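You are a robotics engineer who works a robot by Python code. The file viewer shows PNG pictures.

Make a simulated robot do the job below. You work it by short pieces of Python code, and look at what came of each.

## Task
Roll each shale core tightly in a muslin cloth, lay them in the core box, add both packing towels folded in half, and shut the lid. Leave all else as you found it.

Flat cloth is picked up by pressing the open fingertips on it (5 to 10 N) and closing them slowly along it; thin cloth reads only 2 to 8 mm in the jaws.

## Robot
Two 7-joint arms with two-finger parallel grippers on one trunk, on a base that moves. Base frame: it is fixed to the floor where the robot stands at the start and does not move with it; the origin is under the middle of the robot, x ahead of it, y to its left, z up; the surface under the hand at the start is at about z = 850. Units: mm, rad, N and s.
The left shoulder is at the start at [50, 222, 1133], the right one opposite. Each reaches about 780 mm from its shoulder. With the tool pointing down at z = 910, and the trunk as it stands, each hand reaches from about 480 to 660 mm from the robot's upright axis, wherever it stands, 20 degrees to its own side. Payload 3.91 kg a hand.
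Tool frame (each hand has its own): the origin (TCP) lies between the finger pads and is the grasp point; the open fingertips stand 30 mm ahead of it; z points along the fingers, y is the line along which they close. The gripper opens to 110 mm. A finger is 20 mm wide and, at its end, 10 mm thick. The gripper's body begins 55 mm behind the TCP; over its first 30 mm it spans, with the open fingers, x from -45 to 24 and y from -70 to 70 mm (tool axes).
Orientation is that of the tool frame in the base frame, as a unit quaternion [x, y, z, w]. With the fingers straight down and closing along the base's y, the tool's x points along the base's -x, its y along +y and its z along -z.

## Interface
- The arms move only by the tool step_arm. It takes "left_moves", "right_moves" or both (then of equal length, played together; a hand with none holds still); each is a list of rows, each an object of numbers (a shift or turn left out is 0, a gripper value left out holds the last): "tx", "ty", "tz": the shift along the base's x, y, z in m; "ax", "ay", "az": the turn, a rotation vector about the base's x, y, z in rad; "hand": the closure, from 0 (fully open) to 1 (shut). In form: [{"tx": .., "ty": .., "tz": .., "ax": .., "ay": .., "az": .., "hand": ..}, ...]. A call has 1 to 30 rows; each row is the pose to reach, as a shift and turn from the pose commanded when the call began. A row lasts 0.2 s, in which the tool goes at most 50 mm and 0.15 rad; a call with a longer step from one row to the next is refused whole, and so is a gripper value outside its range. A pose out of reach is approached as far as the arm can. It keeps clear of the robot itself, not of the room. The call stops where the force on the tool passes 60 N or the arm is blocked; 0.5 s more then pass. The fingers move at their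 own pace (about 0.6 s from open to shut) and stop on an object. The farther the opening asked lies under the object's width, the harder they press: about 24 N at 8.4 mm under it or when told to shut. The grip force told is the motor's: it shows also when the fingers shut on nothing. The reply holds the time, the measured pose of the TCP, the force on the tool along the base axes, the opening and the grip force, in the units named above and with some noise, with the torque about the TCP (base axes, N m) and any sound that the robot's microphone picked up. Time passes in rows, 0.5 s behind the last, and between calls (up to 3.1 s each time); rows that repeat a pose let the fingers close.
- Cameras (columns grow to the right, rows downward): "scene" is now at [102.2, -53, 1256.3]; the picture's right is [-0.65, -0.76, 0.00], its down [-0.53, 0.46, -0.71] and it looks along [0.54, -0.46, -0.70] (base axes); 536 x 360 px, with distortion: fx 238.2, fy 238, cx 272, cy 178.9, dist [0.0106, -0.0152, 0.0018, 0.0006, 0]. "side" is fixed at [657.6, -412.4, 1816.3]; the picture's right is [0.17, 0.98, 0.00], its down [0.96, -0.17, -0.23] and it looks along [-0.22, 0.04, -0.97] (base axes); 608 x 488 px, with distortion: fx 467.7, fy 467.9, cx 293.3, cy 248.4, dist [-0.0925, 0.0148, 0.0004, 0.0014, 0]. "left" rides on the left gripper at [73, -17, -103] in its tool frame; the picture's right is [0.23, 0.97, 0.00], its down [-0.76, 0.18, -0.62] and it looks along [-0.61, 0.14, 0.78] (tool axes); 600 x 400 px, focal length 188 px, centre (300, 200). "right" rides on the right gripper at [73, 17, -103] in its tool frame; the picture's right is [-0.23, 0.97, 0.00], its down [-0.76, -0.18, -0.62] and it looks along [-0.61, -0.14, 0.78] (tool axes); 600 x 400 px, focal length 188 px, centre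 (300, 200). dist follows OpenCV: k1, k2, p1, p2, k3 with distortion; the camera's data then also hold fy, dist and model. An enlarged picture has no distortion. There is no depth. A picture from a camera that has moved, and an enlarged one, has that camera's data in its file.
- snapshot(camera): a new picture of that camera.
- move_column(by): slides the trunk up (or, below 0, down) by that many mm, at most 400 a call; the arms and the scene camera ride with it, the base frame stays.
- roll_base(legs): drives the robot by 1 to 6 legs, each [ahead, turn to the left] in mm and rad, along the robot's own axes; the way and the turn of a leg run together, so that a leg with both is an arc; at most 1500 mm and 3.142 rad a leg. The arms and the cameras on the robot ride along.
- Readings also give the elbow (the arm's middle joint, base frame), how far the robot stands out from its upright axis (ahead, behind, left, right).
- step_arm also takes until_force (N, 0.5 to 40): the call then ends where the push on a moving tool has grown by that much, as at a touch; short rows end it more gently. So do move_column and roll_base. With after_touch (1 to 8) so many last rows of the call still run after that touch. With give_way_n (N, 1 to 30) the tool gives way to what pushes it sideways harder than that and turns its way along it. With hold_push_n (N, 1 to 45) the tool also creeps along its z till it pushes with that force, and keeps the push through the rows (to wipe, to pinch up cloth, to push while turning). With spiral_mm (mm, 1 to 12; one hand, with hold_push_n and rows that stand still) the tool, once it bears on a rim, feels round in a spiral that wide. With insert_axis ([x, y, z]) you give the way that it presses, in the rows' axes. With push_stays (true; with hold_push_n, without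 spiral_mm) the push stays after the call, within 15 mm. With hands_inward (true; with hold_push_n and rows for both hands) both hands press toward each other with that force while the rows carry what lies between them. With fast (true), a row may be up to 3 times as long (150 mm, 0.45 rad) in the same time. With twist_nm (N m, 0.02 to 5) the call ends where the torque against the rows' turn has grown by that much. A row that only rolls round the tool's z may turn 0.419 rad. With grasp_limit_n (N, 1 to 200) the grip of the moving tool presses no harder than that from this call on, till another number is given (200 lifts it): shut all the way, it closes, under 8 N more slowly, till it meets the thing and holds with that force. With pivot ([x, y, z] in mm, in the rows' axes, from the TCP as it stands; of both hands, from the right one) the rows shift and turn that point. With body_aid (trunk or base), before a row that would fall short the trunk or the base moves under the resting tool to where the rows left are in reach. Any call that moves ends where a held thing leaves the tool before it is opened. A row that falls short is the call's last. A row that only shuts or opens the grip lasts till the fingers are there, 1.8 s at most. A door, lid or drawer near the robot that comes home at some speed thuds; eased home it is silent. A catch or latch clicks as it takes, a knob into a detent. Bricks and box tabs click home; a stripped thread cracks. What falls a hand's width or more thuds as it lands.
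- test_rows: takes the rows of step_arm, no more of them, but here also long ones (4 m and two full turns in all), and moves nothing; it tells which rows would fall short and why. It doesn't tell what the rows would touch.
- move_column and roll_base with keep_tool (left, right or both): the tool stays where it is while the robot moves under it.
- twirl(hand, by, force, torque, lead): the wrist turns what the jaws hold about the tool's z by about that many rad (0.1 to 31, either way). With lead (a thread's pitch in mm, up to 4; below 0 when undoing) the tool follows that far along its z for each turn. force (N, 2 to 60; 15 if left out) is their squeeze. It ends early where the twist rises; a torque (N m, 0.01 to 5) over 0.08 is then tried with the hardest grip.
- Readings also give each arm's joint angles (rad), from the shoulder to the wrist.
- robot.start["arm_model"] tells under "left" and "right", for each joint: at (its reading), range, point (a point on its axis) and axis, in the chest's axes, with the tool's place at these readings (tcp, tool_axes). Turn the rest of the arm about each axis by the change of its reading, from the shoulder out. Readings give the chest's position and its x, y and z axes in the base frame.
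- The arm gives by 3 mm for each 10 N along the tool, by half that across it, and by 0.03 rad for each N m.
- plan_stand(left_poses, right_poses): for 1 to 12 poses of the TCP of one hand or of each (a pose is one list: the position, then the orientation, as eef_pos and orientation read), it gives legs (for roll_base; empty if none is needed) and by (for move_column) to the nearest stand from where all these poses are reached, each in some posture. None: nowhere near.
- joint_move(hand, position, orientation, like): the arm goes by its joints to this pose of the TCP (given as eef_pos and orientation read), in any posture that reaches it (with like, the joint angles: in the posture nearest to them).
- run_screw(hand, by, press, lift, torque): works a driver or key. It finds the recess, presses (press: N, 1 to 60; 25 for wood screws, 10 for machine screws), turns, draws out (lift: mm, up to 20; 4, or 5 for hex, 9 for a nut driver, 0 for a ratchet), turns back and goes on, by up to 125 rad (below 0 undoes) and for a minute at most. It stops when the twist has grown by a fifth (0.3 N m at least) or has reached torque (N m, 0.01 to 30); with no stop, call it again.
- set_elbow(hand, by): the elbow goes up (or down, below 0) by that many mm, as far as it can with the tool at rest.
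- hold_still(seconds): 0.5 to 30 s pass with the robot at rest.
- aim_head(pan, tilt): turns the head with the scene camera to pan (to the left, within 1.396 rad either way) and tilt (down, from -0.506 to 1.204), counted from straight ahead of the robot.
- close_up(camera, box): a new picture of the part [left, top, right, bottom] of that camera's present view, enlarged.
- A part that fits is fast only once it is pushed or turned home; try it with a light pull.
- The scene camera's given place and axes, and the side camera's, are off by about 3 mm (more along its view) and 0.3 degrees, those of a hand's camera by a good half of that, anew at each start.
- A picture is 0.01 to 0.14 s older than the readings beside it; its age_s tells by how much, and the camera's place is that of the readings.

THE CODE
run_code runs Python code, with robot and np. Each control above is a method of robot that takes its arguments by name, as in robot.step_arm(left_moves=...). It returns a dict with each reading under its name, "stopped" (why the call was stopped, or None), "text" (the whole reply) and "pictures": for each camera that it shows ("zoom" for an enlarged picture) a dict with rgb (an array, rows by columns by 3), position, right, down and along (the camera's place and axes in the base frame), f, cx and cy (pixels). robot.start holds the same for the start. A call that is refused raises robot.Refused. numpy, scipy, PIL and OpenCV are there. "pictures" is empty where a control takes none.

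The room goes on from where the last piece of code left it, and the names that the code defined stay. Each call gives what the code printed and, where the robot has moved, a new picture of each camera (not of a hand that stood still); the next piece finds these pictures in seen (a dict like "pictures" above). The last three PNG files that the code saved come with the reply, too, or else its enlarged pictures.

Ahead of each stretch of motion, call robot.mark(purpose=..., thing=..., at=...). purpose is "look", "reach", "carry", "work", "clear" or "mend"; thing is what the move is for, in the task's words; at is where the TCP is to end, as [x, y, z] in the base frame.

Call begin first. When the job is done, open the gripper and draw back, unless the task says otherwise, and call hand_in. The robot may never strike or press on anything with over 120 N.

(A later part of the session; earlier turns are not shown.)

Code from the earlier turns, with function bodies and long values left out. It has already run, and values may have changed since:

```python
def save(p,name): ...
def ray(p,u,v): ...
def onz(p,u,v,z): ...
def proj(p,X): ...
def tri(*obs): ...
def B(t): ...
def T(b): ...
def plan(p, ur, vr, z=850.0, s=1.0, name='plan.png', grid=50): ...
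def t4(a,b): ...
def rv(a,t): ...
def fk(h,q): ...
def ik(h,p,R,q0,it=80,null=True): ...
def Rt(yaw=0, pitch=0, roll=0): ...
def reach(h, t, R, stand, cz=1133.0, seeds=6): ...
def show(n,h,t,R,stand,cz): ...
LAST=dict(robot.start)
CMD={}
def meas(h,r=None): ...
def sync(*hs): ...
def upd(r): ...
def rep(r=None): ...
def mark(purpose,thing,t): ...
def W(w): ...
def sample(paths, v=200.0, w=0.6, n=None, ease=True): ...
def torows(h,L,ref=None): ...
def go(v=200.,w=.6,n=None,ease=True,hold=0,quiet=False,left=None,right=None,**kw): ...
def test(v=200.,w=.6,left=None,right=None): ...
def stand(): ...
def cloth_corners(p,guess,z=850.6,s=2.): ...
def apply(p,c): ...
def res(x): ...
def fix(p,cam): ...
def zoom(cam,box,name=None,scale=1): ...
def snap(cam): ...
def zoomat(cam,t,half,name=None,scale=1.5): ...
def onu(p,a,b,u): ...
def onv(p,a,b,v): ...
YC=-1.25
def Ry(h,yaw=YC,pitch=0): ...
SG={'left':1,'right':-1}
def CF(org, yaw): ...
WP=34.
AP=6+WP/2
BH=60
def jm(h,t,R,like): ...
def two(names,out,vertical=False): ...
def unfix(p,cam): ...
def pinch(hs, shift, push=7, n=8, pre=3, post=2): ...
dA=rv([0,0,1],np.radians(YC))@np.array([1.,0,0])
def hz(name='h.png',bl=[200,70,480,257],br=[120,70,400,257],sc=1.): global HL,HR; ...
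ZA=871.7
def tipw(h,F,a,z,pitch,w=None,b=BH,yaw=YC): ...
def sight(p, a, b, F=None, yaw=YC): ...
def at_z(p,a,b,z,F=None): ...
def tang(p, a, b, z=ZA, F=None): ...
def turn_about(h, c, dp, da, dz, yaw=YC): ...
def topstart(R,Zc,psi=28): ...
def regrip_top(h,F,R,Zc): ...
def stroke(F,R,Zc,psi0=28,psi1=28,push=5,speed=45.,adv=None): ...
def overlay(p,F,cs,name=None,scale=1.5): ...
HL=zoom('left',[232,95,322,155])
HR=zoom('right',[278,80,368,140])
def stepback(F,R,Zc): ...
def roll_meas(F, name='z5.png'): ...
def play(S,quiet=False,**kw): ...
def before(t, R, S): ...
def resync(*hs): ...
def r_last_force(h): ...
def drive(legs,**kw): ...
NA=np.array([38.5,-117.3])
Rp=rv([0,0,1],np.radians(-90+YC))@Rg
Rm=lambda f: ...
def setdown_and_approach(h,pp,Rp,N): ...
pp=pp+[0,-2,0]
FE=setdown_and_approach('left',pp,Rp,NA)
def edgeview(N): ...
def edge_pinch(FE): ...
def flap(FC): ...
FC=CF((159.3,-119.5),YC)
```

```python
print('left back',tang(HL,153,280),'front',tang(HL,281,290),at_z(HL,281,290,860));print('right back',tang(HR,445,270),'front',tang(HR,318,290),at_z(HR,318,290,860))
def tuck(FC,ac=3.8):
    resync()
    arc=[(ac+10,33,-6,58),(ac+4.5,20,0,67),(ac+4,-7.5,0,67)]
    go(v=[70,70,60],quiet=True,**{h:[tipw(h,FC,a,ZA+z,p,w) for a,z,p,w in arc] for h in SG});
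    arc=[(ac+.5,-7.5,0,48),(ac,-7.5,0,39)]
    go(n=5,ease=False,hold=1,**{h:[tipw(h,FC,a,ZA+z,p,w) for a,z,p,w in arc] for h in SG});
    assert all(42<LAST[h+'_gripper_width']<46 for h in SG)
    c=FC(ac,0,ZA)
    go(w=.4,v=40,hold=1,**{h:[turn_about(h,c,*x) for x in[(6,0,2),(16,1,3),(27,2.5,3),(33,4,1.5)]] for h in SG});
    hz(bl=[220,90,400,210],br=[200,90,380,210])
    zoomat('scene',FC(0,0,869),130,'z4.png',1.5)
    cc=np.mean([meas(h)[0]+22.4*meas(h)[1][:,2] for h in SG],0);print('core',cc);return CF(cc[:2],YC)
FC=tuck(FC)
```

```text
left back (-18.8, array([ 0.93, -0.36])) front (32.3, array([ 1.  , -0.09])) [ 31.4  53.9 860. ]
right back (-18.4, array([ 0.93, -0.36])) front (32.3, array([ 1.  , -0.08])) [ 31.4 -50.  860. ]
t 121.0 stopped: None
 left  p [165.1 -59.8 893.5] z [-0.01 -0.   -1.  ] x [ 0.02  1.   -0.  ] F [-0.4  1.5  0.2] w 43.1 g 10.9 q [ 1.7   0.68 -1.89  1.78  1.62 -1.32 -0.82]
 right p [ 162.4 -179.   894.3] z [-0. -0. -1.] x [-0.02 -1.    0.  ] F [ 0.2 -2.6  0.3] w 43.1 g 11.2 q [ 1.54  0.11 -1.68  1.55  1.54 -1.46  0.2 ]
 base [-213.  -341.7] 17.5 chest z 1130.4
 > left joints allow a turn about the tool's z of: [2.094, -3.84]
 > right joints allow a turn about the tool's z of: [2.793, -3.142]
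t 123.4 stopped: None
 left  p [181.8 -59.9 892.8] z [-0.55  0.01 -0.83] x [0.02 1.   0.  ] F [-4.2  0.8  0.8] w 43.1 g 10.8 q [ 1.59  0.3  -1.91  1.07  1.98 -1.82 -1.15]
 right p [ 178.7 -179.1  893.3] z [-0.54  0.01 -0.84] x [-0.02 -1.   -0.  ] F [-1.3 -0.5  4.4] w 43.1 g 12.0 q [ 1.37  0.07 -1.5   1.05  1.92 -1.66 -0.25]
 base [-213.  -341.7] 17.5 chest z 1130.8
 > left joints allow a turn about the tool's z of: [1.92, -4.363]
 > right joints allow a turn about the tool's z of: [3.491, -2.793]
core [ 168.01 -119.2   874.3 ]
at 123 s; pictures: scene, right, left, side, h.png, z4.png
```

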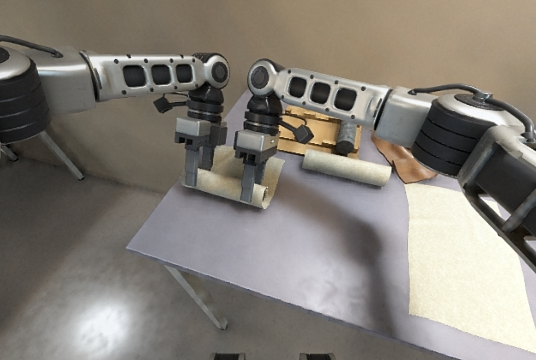

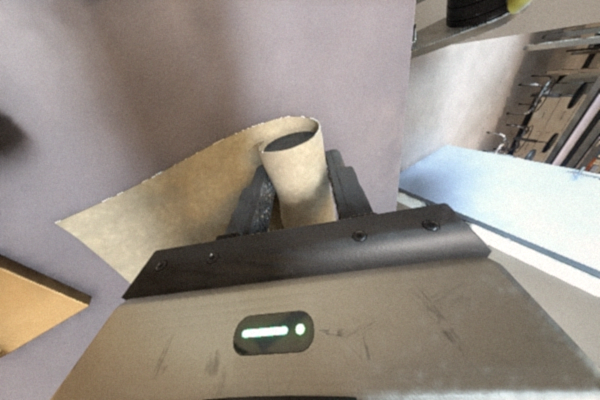

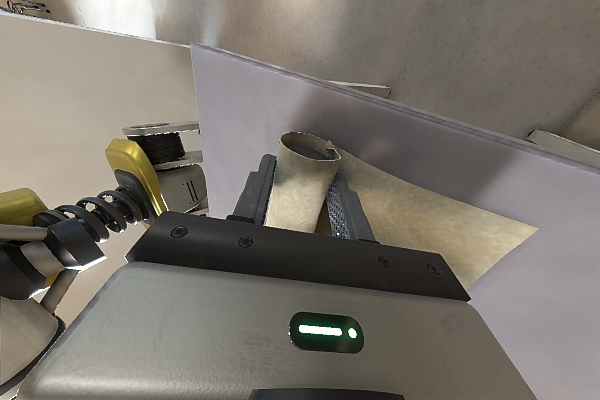

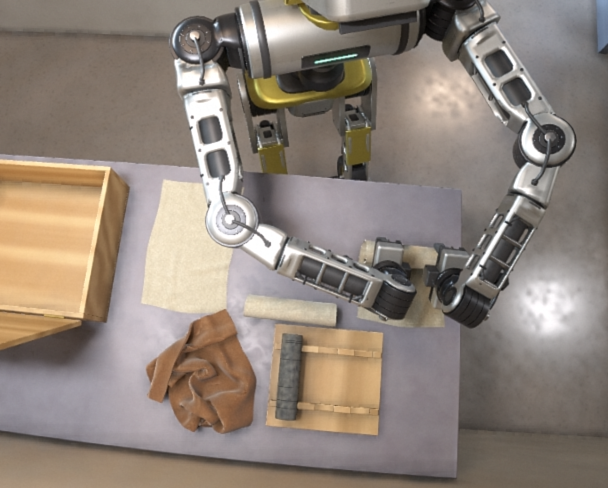

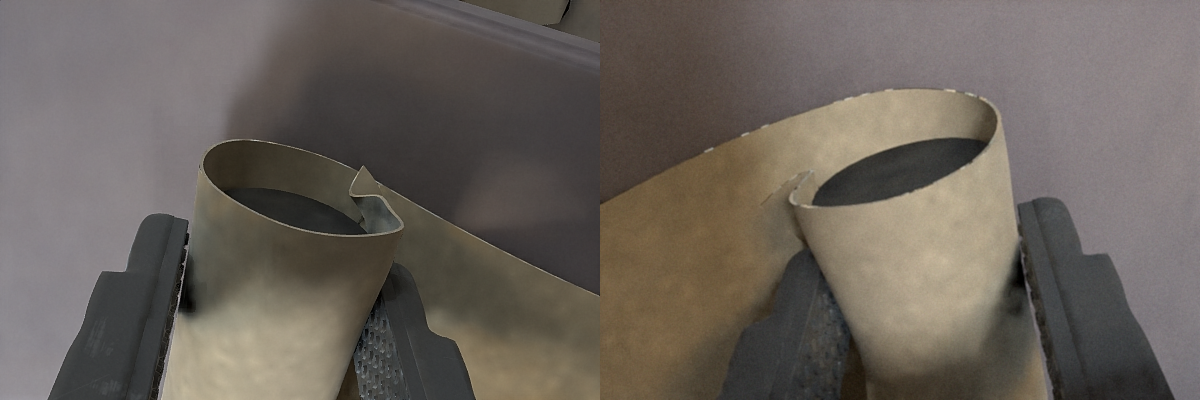

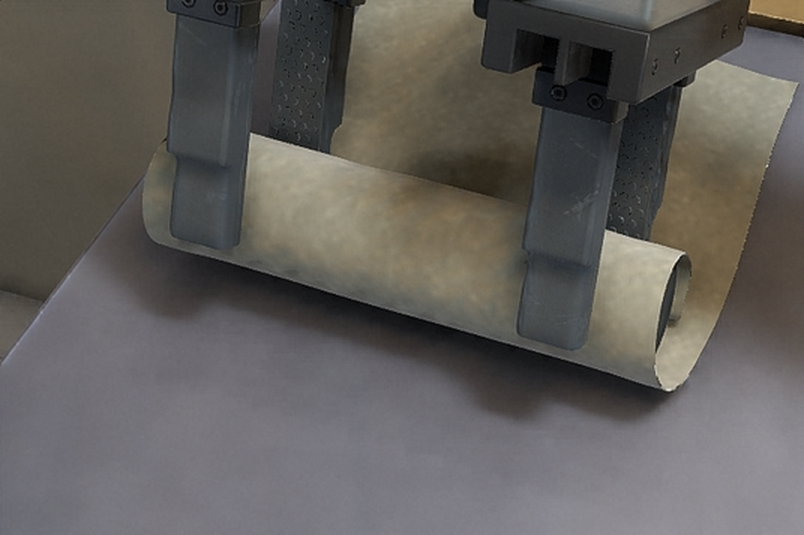

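```python
hz('h0.png',bl=[290,125,365,175],br=[235,125,310,175])
mark('mend','tucked edge of the muslin cloth',CMD['left'][0]+[0,0,10])
go(v=30,hold=1,**{h:[(CMD[h][0]+[0,0,11],None)] for h in SG});
hz(bl=[220,90,400,210],br=[200,90,380,210])
zoomat('scene',FC(0,-60,869),70,'z4.png',1.5);
```

```text
t 124.4 stopped: None
 left  p [181.7 -59.5 902.9] z [-0.55  0.01 -0.84] x [0.02 1.   0.  ] F [-0.6 -0.7 -3.5] w 43.1 g 10.9 q [ 1.6   0.31 -1.9   1.09  1.99 -1.84 -1.14]
 right p [ 178.8 -178.8  903.3] z [-0.54  0.02 -0.84] x [-0.02 -1.   -0.  ] F [-2.8  0.1 -1.2] w 43.1 g 11.5 q [ 1.38  0.07 -1.49  1.06  1.93 -1.68 -0.24]
 base [-213.  -341.7] 17.5 chest z 1130.7
 > left joints allow a turn about the tool's z of: [1.92, -4.363]
 > right joints allow a turn about the tool's z of: [3.491, -2.793]
at 124 s; pictures: scene, right, left, side, h0.png, h.png, z4.png
```

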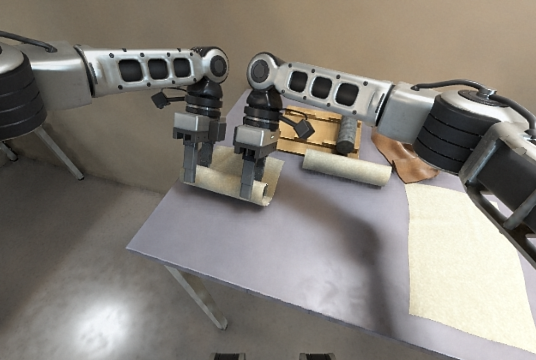

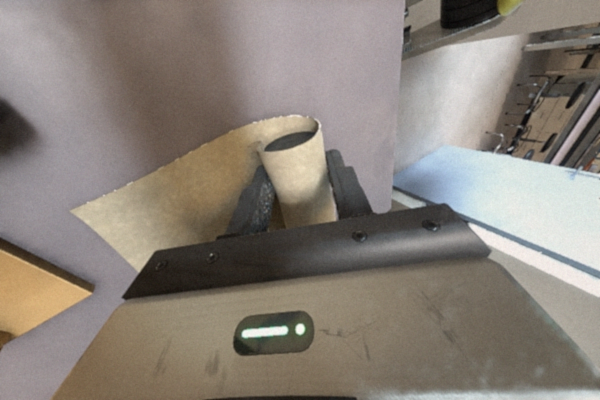

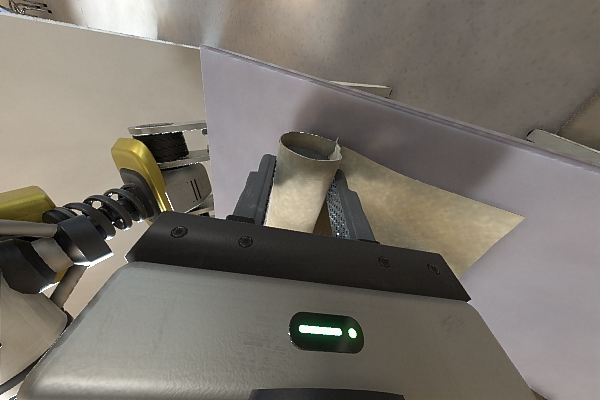

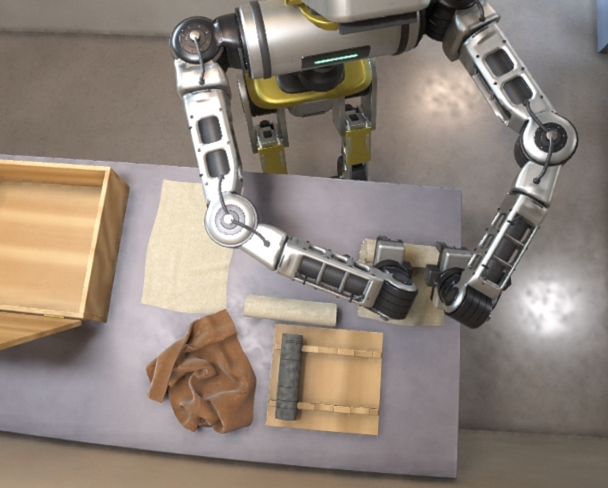

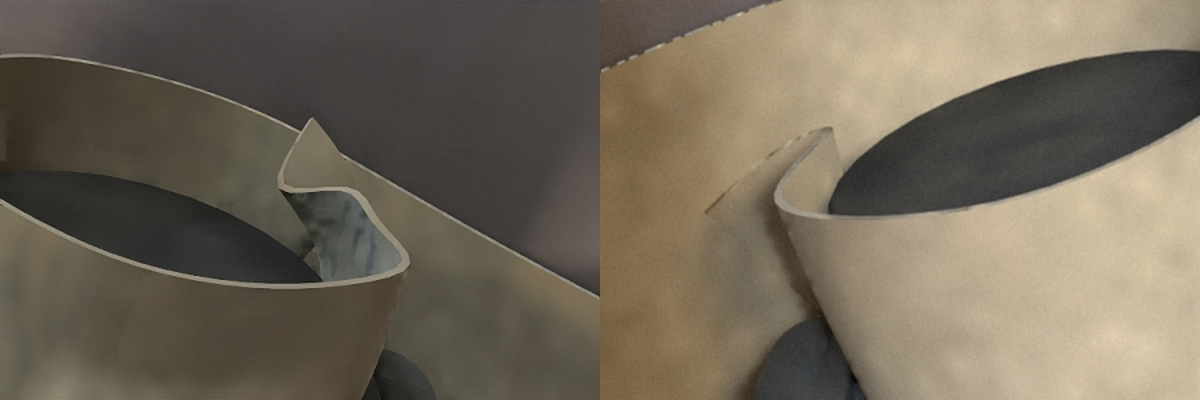

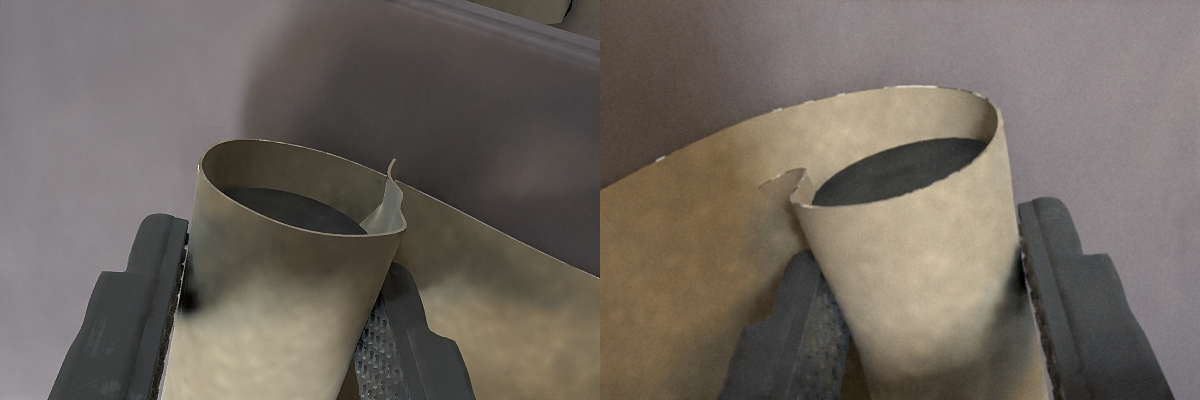

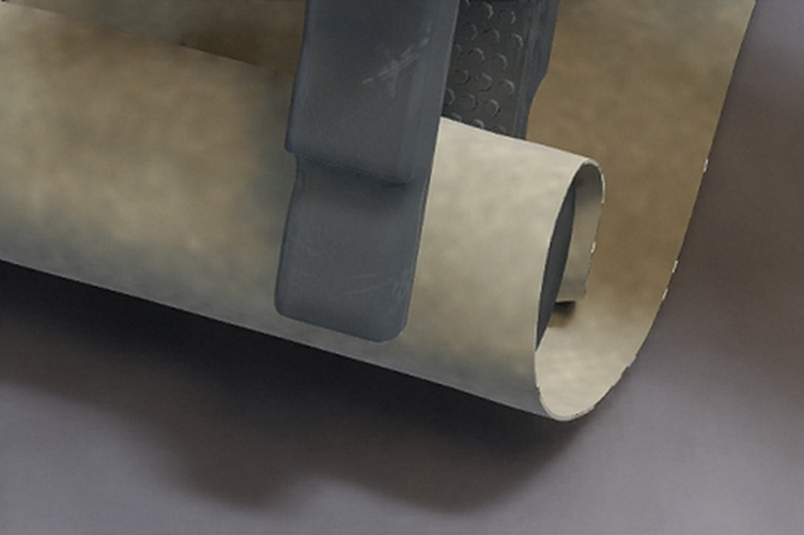

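```python
go(v=30,hold=1,**{h:[(CMD[h][0]+[-2,0,9],None)] for h in SG});
hz(bl=[220,90,400,210],br=[200,90,380,210])
zoomat('scene',FC(0,-70,885),60,'z4.png',1.5);zoomat('side',FC(10,-60,880),70,'z5.png',1.2);
```

```text
t 125.5 stopped: None
 left  p [179.5 -59.7 911. ] z [-0.55  0.01 -0.83] x [0.02 1.   0.  ] F [-1.2  0.3 -3.5] w 43.1 g 10.9 q [ 1.62  0.32 -1.89  1.11  2.   -1.85 -1.13]
 right p [ 176.7 -178.9  911.7] z [-0.55  0.01 -0.84] x [-0.02 -1.   -0.  ] F [-2.8  0.2 -1.4] w 43.1 g 11.7 q [ 1.41  0.08 -1.51  1.08  1.96 -1.67 -0.22]
 base [-213.  -341.7] 17.5 chest z 1130.3
 > left joints allow a turn about the tool's z of: [1.92, -4.363]
 > right joints allow a turn about the tool's z of: [3.491, -2.793]
at 126 s; pictures: scene, right, left, side, h.png, z4.png, z5.png
```

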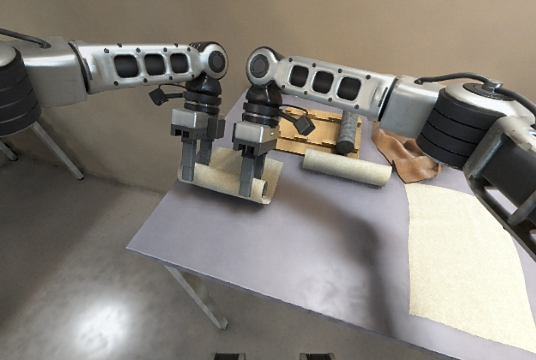

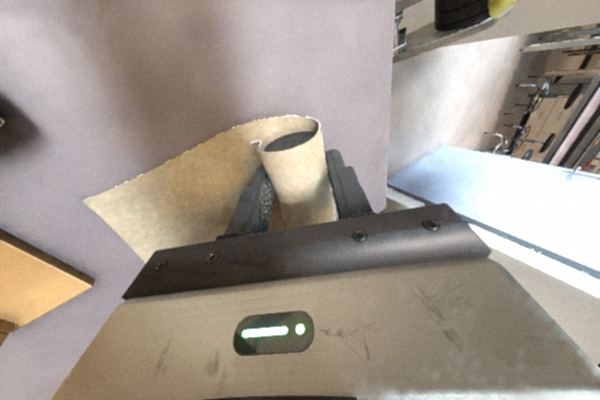

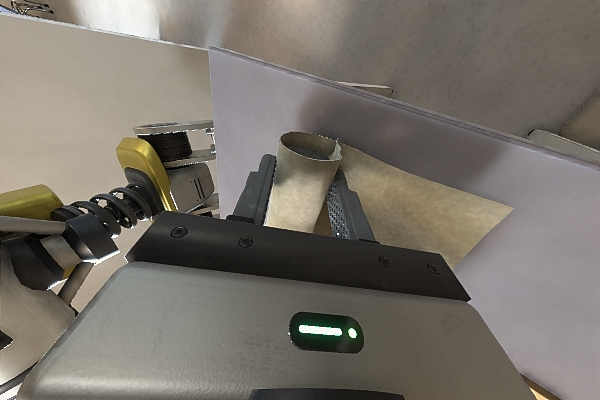

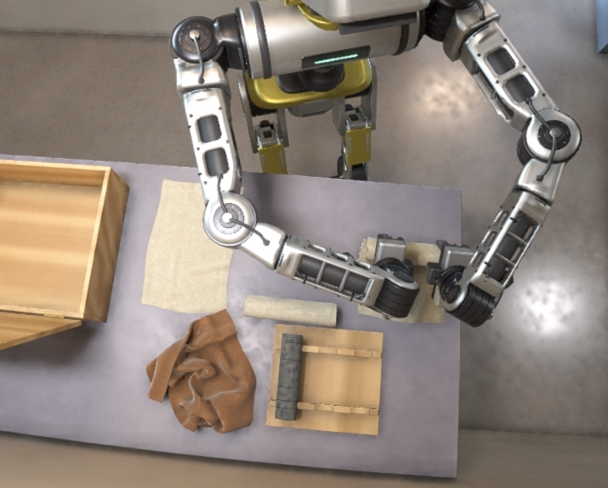

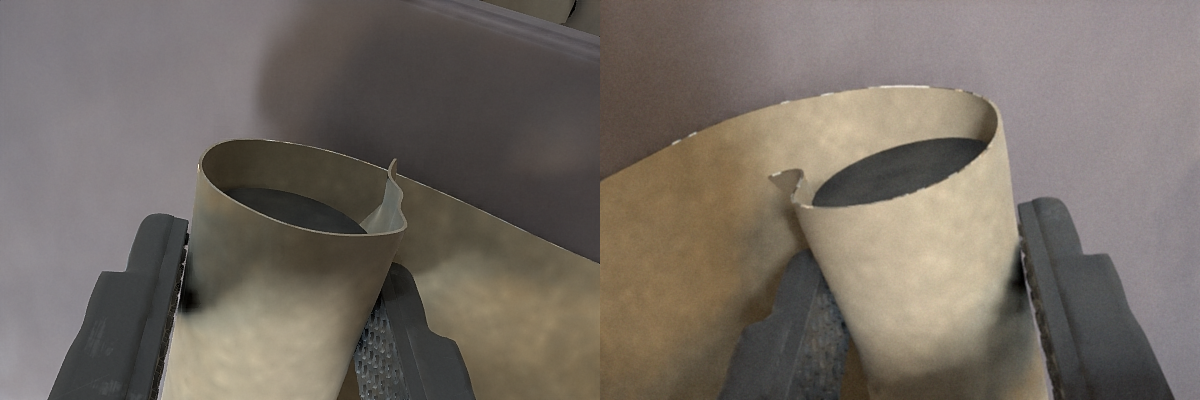

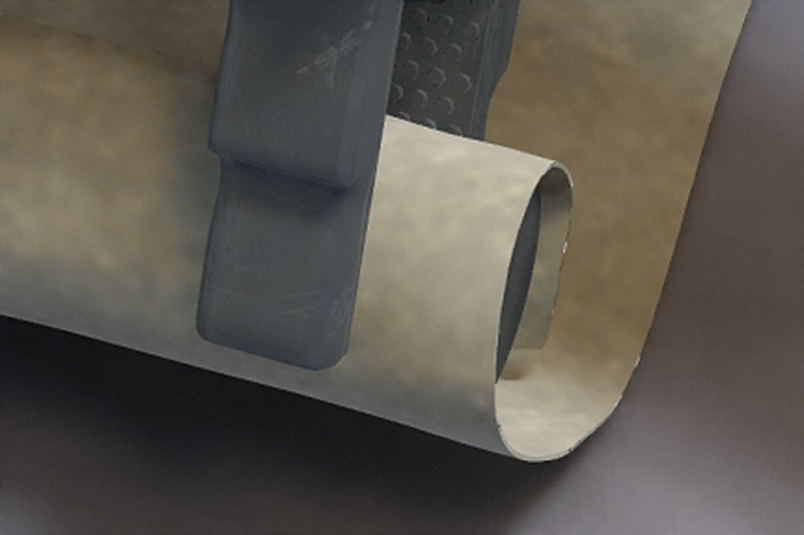

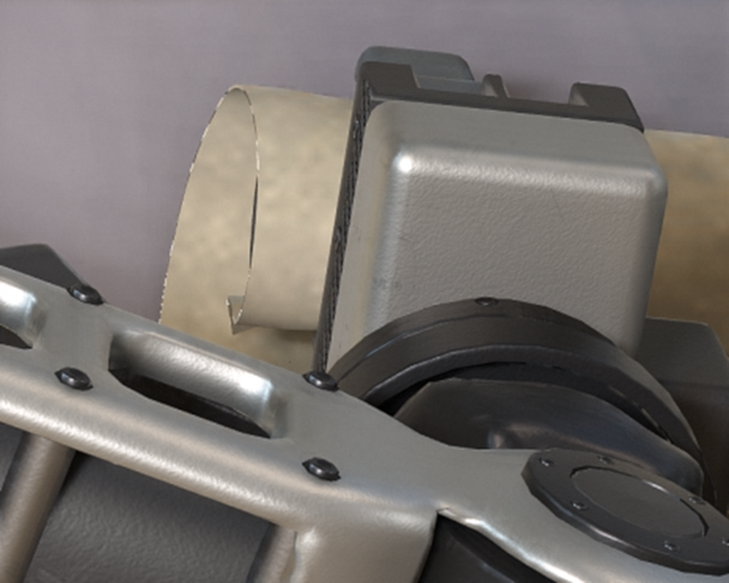

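```python
pl=zoom('left',[440,160,560,240]);pr=zoom('right',[40,160,160,240])
two([plan(pl,(260,340),(-90,-10),z=850.7,s=5,name=None,grid=10),plan(pr,(260,340),(-240,-160),z=850.7,s=5,name=None,grid=10)],'p1.png')
print(T(onz(snap('left'),514,208,850.7)),T(onz(snap('right'),83,201,850.7)))
```

```text
[297.75 -32.15 850.7 ] [ 291.58 -212.09  850.7 ]
at 126 s; pictures: p1.png
```

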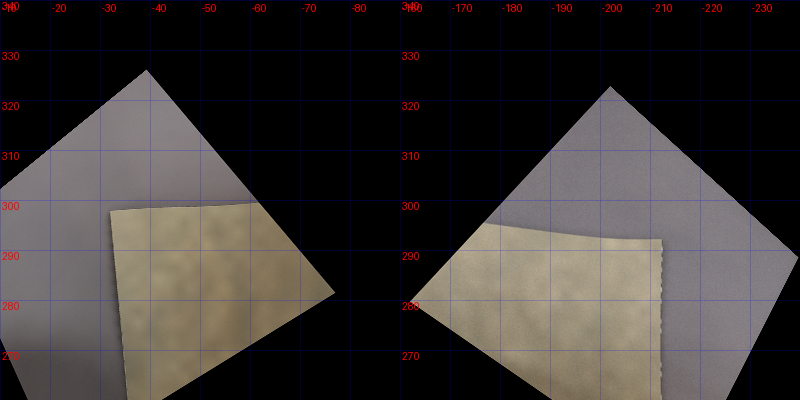

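```python
mark('work','roll the shale core in the muslin cloth',CMD['left'][0]+[-16,0,-20])
go(v=30,hold=1,**{h:[(CMD[h][0]+[-8,0.2,-11],None),(CMD[h][0]+[-16,0.35,-20],None)] for h in SG});
hz(bl=[220,90,400,210],br=[200,90,380,210])
cc=np.mean([meas(h)[0]+22.4*meas(h)[1][:,2] for h in SG],0);print('core',cc);FC=CF(cc[:2],YC)
zoomat('scene',FC(0,-70,875),60,'z4.png',1.5);
```

```text
t 127.2 stopped: None
 left  p [164.2 -59.6 892.8] z [-0.55  0.01 -0.84] x [0.02 1.   0.  ] F [-0.7  0.2  1.9] w 43.1 g 11.0 q [ 1.59  0.37 -1.9   1.2   1.97 -1.8  -1.09]
 right p [ 161.6 -178.9  893.3] z [-0.54  0.01 -0.84] x [-0.02 -1.   -0.  ] F [-1.6 -0.2  3.6] w 43.1 g 11.6 q [ 1.37  0.09 -1.52  1.14  1.94 -1.62 -0.19]
 base [-212.9 -341.7] 17.5 chest z 1130.5
 > left joints allow a turn about the tool's z of: [1.92, -4.189]
 > right joints allow a turn about the tool's z of: [3.491, -2.793]
core [ 150.67 -118.93  874.28]
at 127 s; pictures: scene, right, left, side, h.png, z4.png
```

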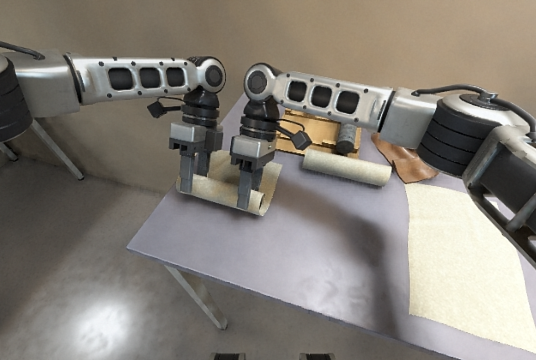

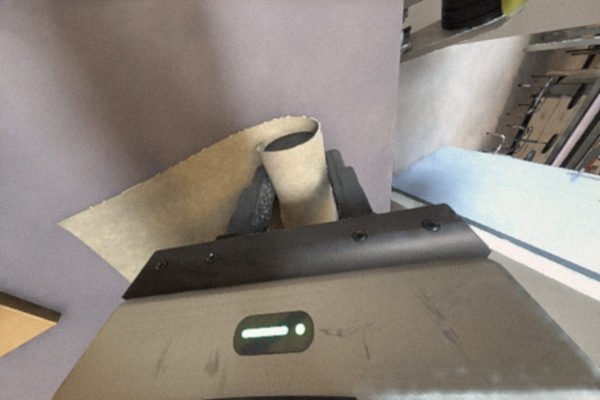

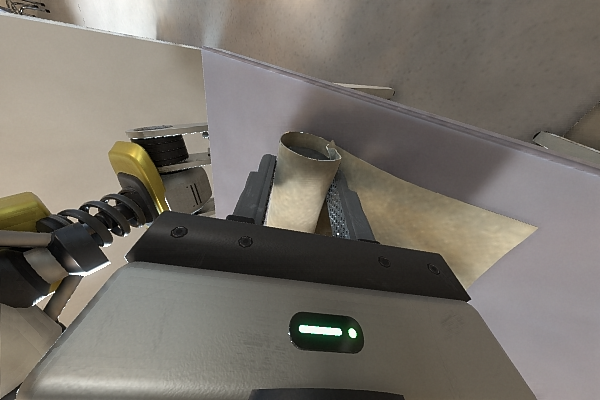

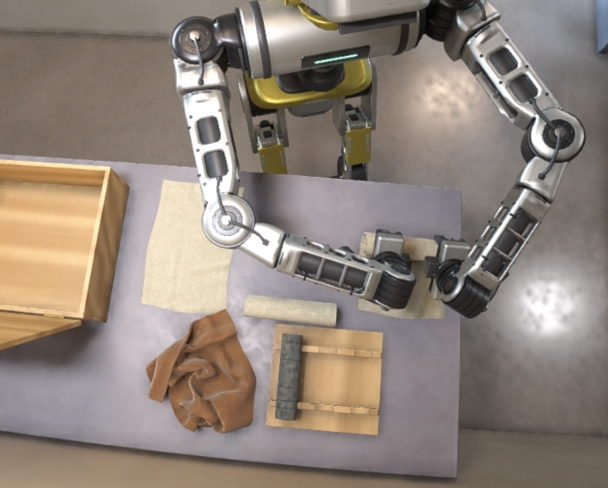

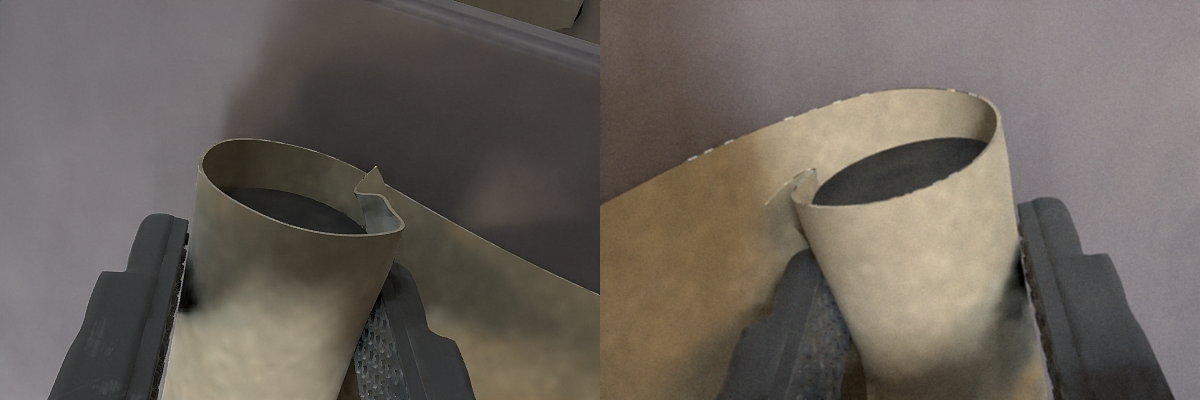

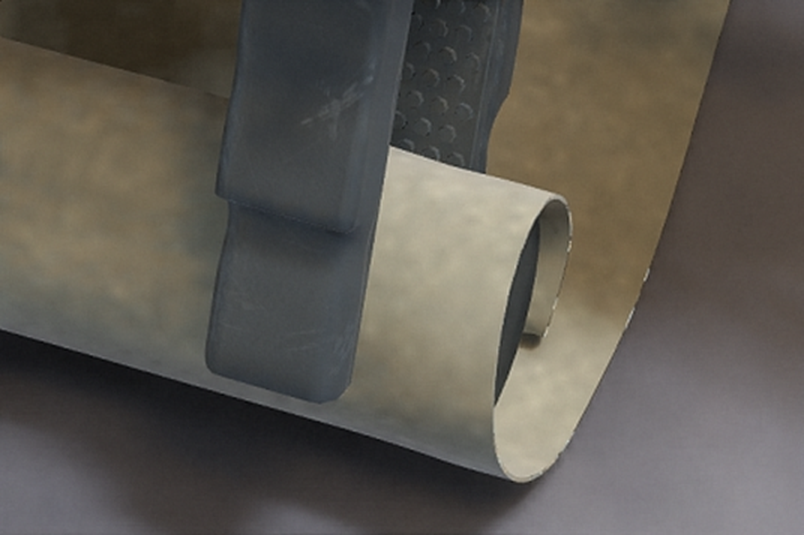

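```python
regrip_top('left',FC,21.7,ZA+.5)
regrip_top('right',FC,21.7,ZA+.5)
adv=stroke(FC,21.7,ZA+.5);FC=CF(FC(adv-.6,0,0)[:2],YC);print(adv,FC(0,0,0))
HL=zoom('left',[222,85,342,165]);HR=zoom('right',[258,70,378,150])
two([overlay(HL,FC,[(0,77,872,20.7,(255,0,0))],scale=1),overlay(HR,FC,[(0,-83,872,20.7,(255,0,0))],scale=1)],'h.png')
zoomat('scene',FC(0,0,869),130,'z4.png',1.5);roll_meas(FC);
```

```text
t 131.2 stopped: None
 left  p [128.8 -58.6 921.5] z [-0.01  0.   -1.  ] x [0.02 1.   0.  ] F [-2.5 -0.7  5. ] w 11.5 g 0.1 q [ 1.74  0.78 -1.85  1.94  1.63 -1.39 -0.75]
 right p [ 160.8 -179.3  893.3] z [-0.54  0.01 -0.84] x [-0.03 -1.   -0.  ] F [-1.4  0.   2.5] w 43.1 g 11.8 q [ 1.37  0.09 -1.52  1.15  1.94 -1.63 -0.18]
 base [-213.  -341.7] 17.5 chest z 1130.6
 > left joints allow a turn about the tool's z of: [2.094, -3.665]
t 134.9 stopped: None
 left  p [128.6 -58.6 921. ] z [-0.  0. -1.] x [0.02 1.   0.  ] F [-2.9  0.3  3.7] w 11.5 g 0.0 q [ 1.75  0.78 -1.85  1.95  1.64 -1.39 -0.75]
 right p [ 125.2 -177.6  921.2] z [ 0.  0. -1.] x [-0.02 -1.   -0.  ] F [-0.6  0.3  3. ] w 11.8 g 0.1 q [ 1.6   0.09 -1.66  1.66  1.59 -1.48  0.32]
 base [-213.  -341.7] 17.5 chest z 1128.7
 > right joints allow a turn about the tool's z of: [2.618, -3.316]
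t 138.5 stopped: None
 left  p [226.  -60.8 920. ] z [-0.01  0.   -1.  ] x [0.02 1.   0.  ] F [-0.8 -0.4  2.3] w 11.5 g 0.0 q [ 1.68  0.53 -1.79  1.48  1.68 -1.42 -0.96]
 right p [ 223.1 -179.8  920.7] z [ 0.  0. -1.] x [-0.02 -1.   -0.  ] F [ 0.  -0.4  4. ] w 11.8 g 0.1 q [ 1.57  0.12 -1.64  1.35  1.59 -1.51 -0.02]
 base [-213.  -341.7] 17.5 chest z 1128.6
 > left joints allow a turn about the tool's z of: [1.92, -4.014]
 > right joints allow a turn about the tool's z of: [2.967, -2.967]
49.11877859470239 [ 199.18 -119.99    0.  ]
roll back/front [(np.float64(-8.0), np.float64(23.25)), (np.float64(-8.5), np.float64(28.0)), (np.float64(-8.25), np.float64(28.0))]
at 143 s; pictures: scene, right, left, side, h.png, z4.png, z5.png
```

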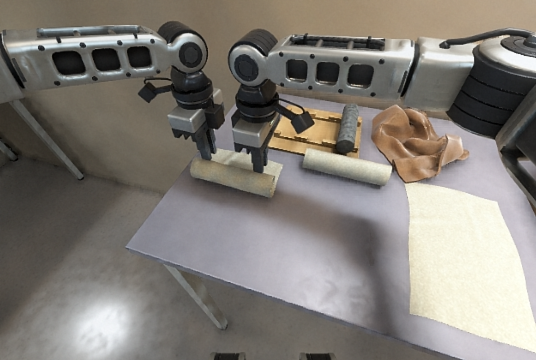

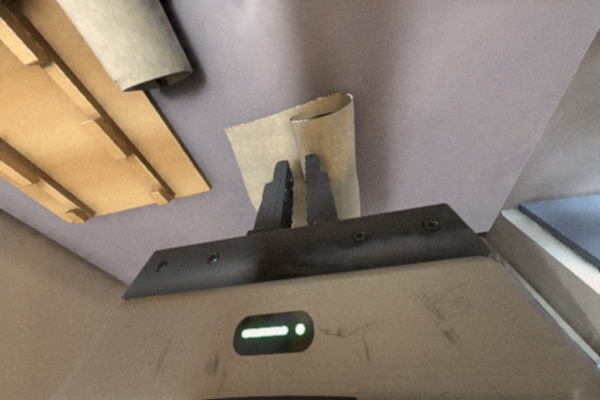

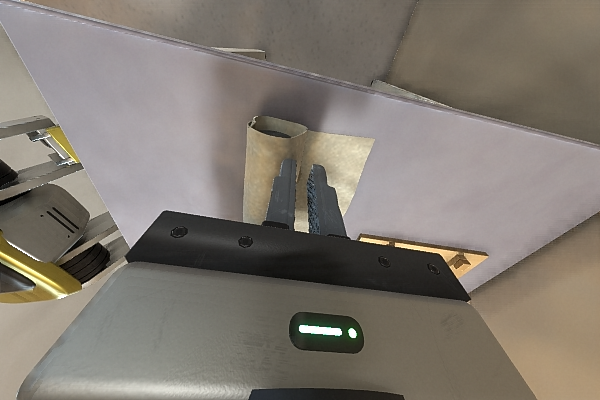

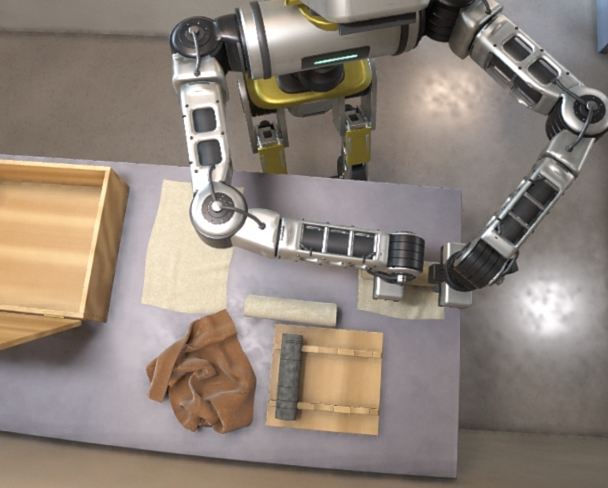

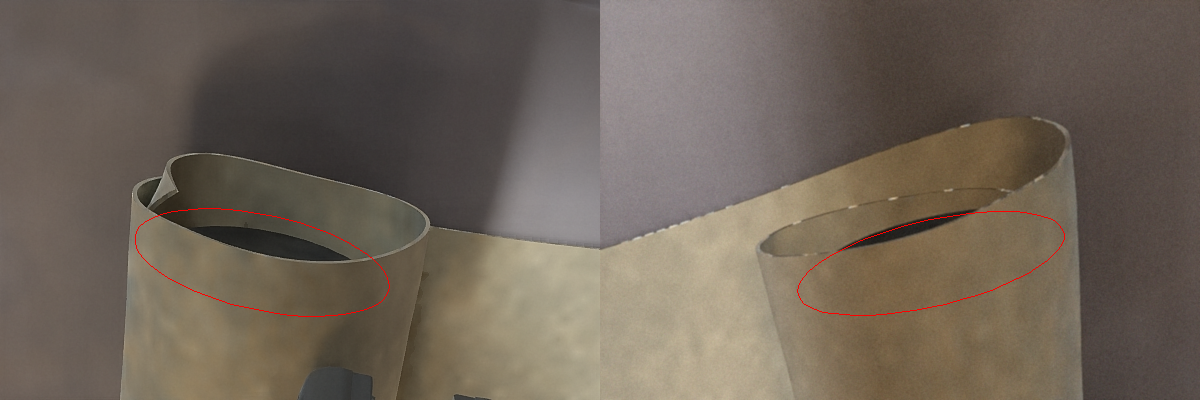

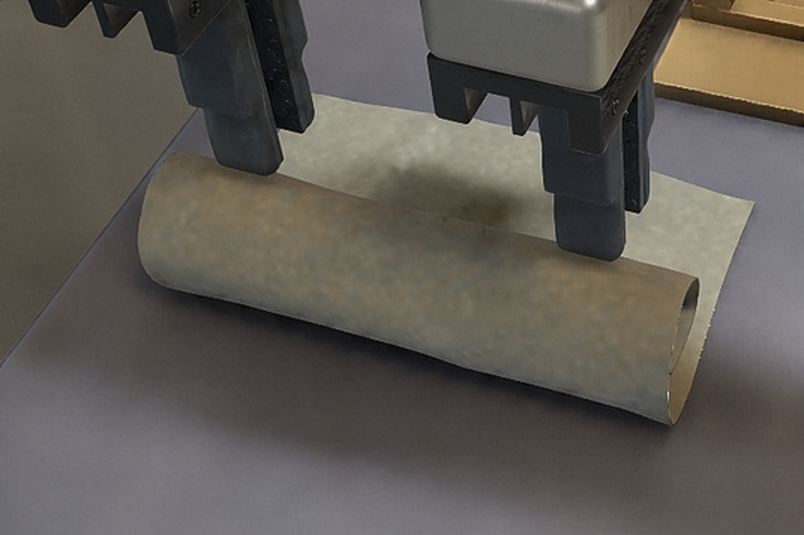

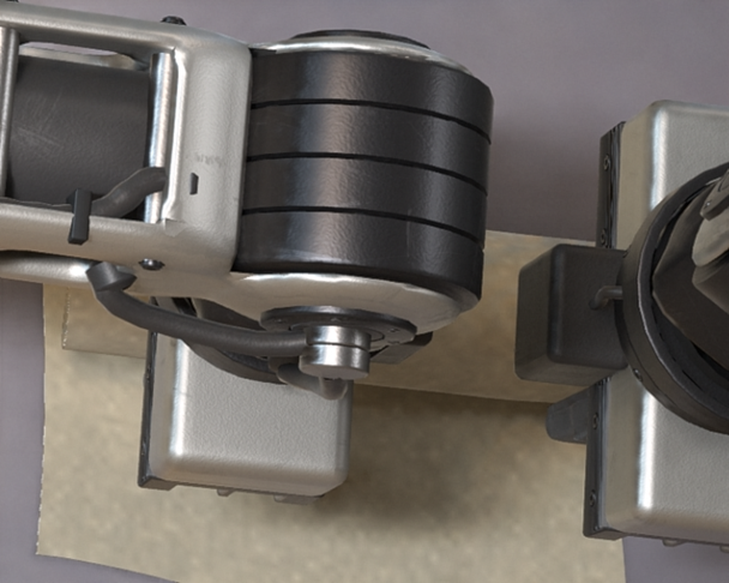

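```python
tl=[tang(HL,124,350)[0],tang(HL,408,330)[0]];tr=[tang(HR,480,350)[0],tang(HR,186,350)[0]];print(tl,tr,tang(HL,124,350)[1],tang(HL,408,330)[1])
stepback(FC,22.2,ZA+.5)
adv=stroke(FC,22.5,ZA+.5);FC=CF(FC(adv+.3,0,0)[:2],YC);print(adv,FC(0,0,0))
hz(bl=[220,70,420,203],br=[180,70,380,203])
zoomat('scene',FC(0,0,869),130,'z4.png',1.5);roll_meas(FC);
```

```text
[-21.5, 25.4] [-22.1, 24.7] [ 0.98 -0.2 ] [0.99 0.11]
t 144.8 stopped: None
 left  p [175.9 -59.7 921.2] z [-0.01  0.   -1.  ] x [0.02 1.   0.  ] F [-1.9 -1.4  3.7] w 11.8 g 0.2 q [ 1.7   0.66 -1.8   1.73  1.65 -1.41 -0.84]
 right p [ 173.2 -179.2  921.6] z [ 0.  0. -1.] x [-0.02 -1.   -0.  ] F [-1.6 -0.2  3. ] w 11.8 g 0.1 q [ 1.57  0.12 -1.63  1.53  1.57 -1.51  0.16]
 base [-213.  -341.7] 17.5 chest z 1131.2
 > left joints allow a turn about the tool's z of: [2.094, -3.84]
 > right joints allow a turn about the tool's z of: [2.793, -3.142]
t 148.4 stopped: None
 left  p [275.8 -61.9 919.5] z [-0.01  0.   -1.  ] x [0.02 1.   0.  ] F [-0.8 -0.9  2.7] w 11.5 g 0.0 q [ 1.62  0.38 -1.74  1.18  1.68 -1.46 -1.1 ]
 right p [ 272.9 -180.7  921.4] z [ 0.  0. -1.] x [-0.02 -1.   -0.  ] F [-0.6 -0.3  3.4] w 11.8 g 0.1 q [ 1.55  0.09 -1.6   1.14  1.57 -1.53 -0.2 ]
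 base [-212.9 -341.7] 17.5 chest z 1131.0
 > left joints allow a turn about the tool's z of: [1.92, -4.189]
 > right joints allow a turn about the tool's z of: [3.142, -2.793]
49.90068609959585 [ 249.36 -121.08    0.  ]
roll back/front [(np.float64(-41.0), np.float64(14.5)), (np.float64(-40.5), np.float64(24.75)), (np.float64(-31.25), np.float64(30.0))]
at 148 s; pictures: scene, right, left, side, h.png, z4.png, z5.png
```

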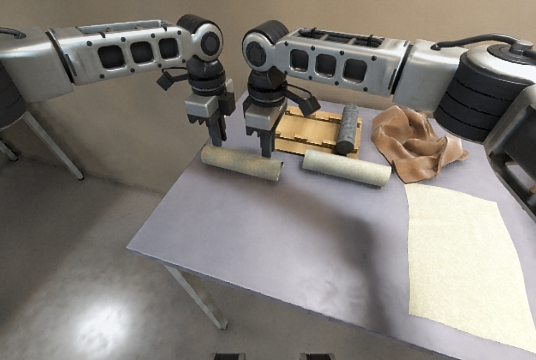

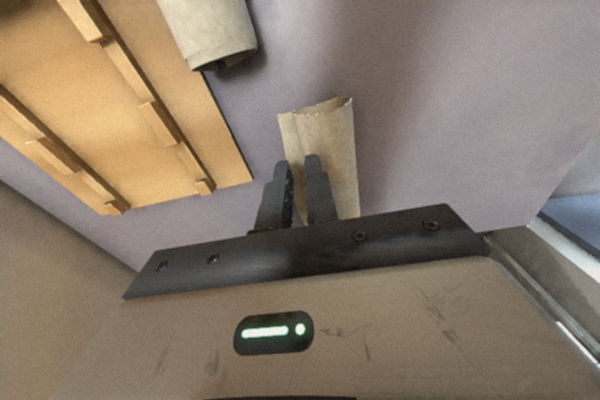

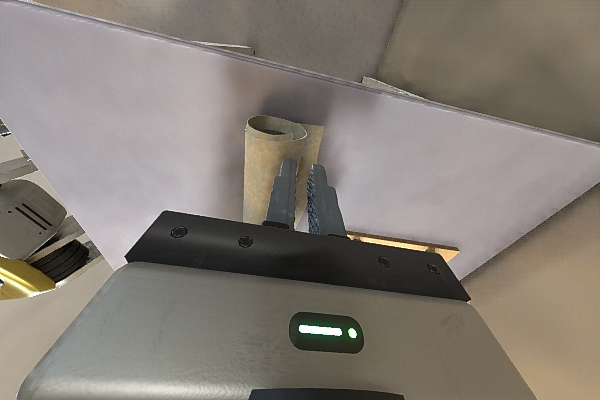

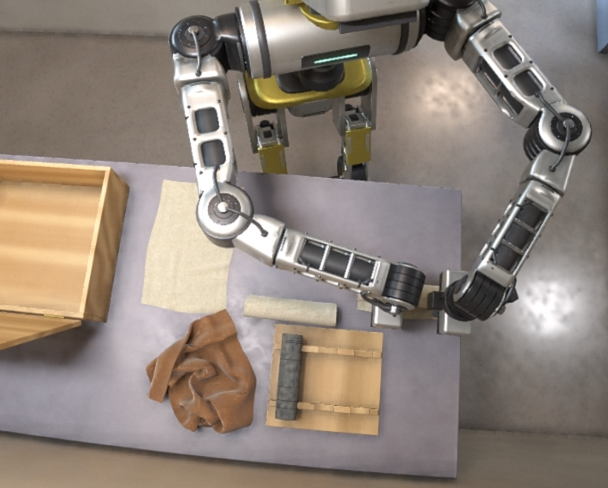

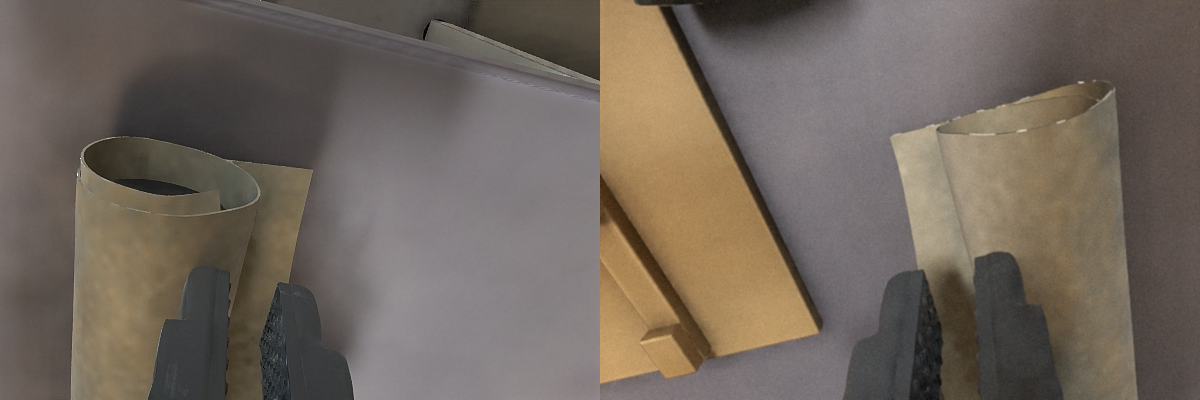

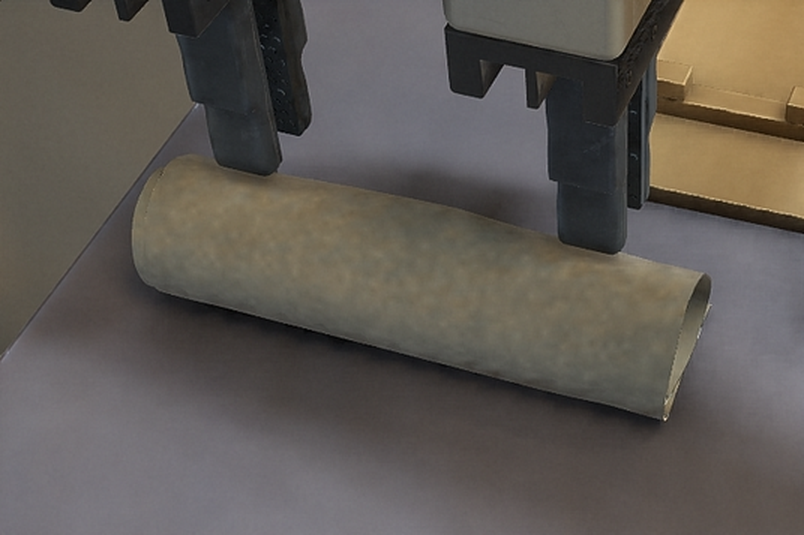

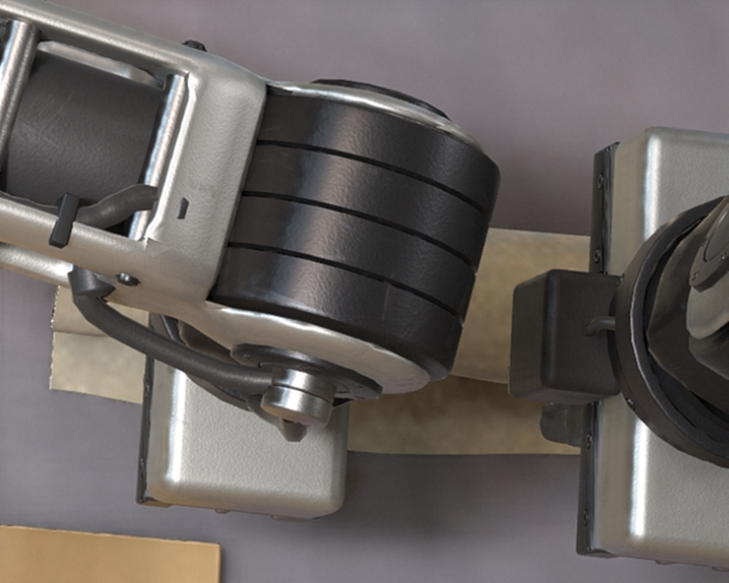

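```python
tl=[tang(HL,74,300)[0],tang(HL,254,240)[0]];tr=[tang(HR,528,300)[0],tang(HR,358,200)[0]];print(tl,tr)
cl=at_z(HL,312,169,850.7);cr=at_z(HR,291,134,850.7);print(cl,cr)
off=float(np.clip((sum(tl)+sum(tr))/4-1.4,-3,3));print('off',off)
FC=CF(FC(off,0,0)[:2],YC)
stepback(FC,22.7,ZA+.7)
adv=stroke(FC,22.9,ZA+.7,adv=min(cl[0],cr[0])-off-4);FC=CF(FC(adv,0,0)[:2],YC);print(adv,FC(0,0,0))
mark('clear','rolled shale core',CMD['left'][0]+[0,0,25])
go(v=50,**{h:[(CMD[h][0]+[0,0,24],None)] for h in SG});
hz(bl=[220,60,420,193],br=[180,60,380,193])
zoomat('scene',FC(0,0,869),130,'z4.png',1.5);
```

```text
[-22.9, 25.5] [-23.0, 20.3]
[ 39.6  88.4 850.7] [ 36.5 -91.4 850.7]
off -1.4249999999999994
t 150.5 stopped: None
 left  p [224.8 -60.2 920.9] z [-0.01  0.   -1.  ] x [0.02 1.   0.  ] F [-1.4 -0.1 -0.7] w 11.8 g 0.1 q [ 1.64  0.54 -1.74  1.49  1.64 -1.45 -0.96]
 right p [ 222.2 -179.9  920.2] z [ 0.  0. -1.] x [-0.02 -1.    0.  ] F [-1.6 -0.6  1.5] w 11.8 g 0.1 q [ 1.54  0.12 -1.6   1.36  1.54 -1.54 -0.02]
 base [-213.  -341.7] 17.5 chest z 1131.1
 > left joints allow a turn about the tool's z of: [1.92, -4.014]
 > right joints allow a turn about the tool's z of: [2.967, -2.967]
t 153.2 stopped: None
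 left  p [292.4 -62.6 922.6] z [-0.01  0.   -1.  ] x [0.02 1.   0.  ] F [-1.6  0.8  6.1] w 11.8 g 0.0 q [ 1.6   0.32 -1.7   1.06  1.66 -1.49 -1.15]
 right p [ 289.3 -181.4  923.2] z [ 0.  0. -1.] x [-0.02 -1.   -0.  ] F [-0.8  0.6  5.9] w 11.8 g 0.1 q [ 1.53  0.07 -1.57  1.05  1.54 -1.55 -0.27]
 base [-212.9 -341.7] 17.5 chest z 1131.1
 > left joints allow a turn about the tool's z of: [1.745, -4.189]
 > right joints allow a turn about the tool's z of: [3.316, -2.618]
33.925 [ 281.86 -121.79    0.  ]
t 154.6 stopped: None
 left  p [292.1 -62.2 943.8] z [-0.01  0.   -1.  ] x [0.02 1.   0.  ] F [-1.6 -0.7 -0.8] w 11.8 g 0.1 q [ 1.63  0.32 -1.68  1.07  1.66 -1.53 -1.15]
 right p [ 289.3 -181.2  945. ] z [ 0.  0. -1.] x [-0.02 -1.    0.  ] F [-0.6  0.2 -0.1] w 12.0 g 0.1 q [ 1.57  0.07 -1.55  1.05  1.56 -1.59 -0.27]
 base [-213.  -341.7] 17.5 chest z 1131.1
 > left joints allow a turn about the tool's z of: [1.745, -4.189]
 > right joints allow a turn about the tool's z of: [3.142, -2.618]
at 155 s; pictures: scene, right, left, side, h.png, z4.png
```

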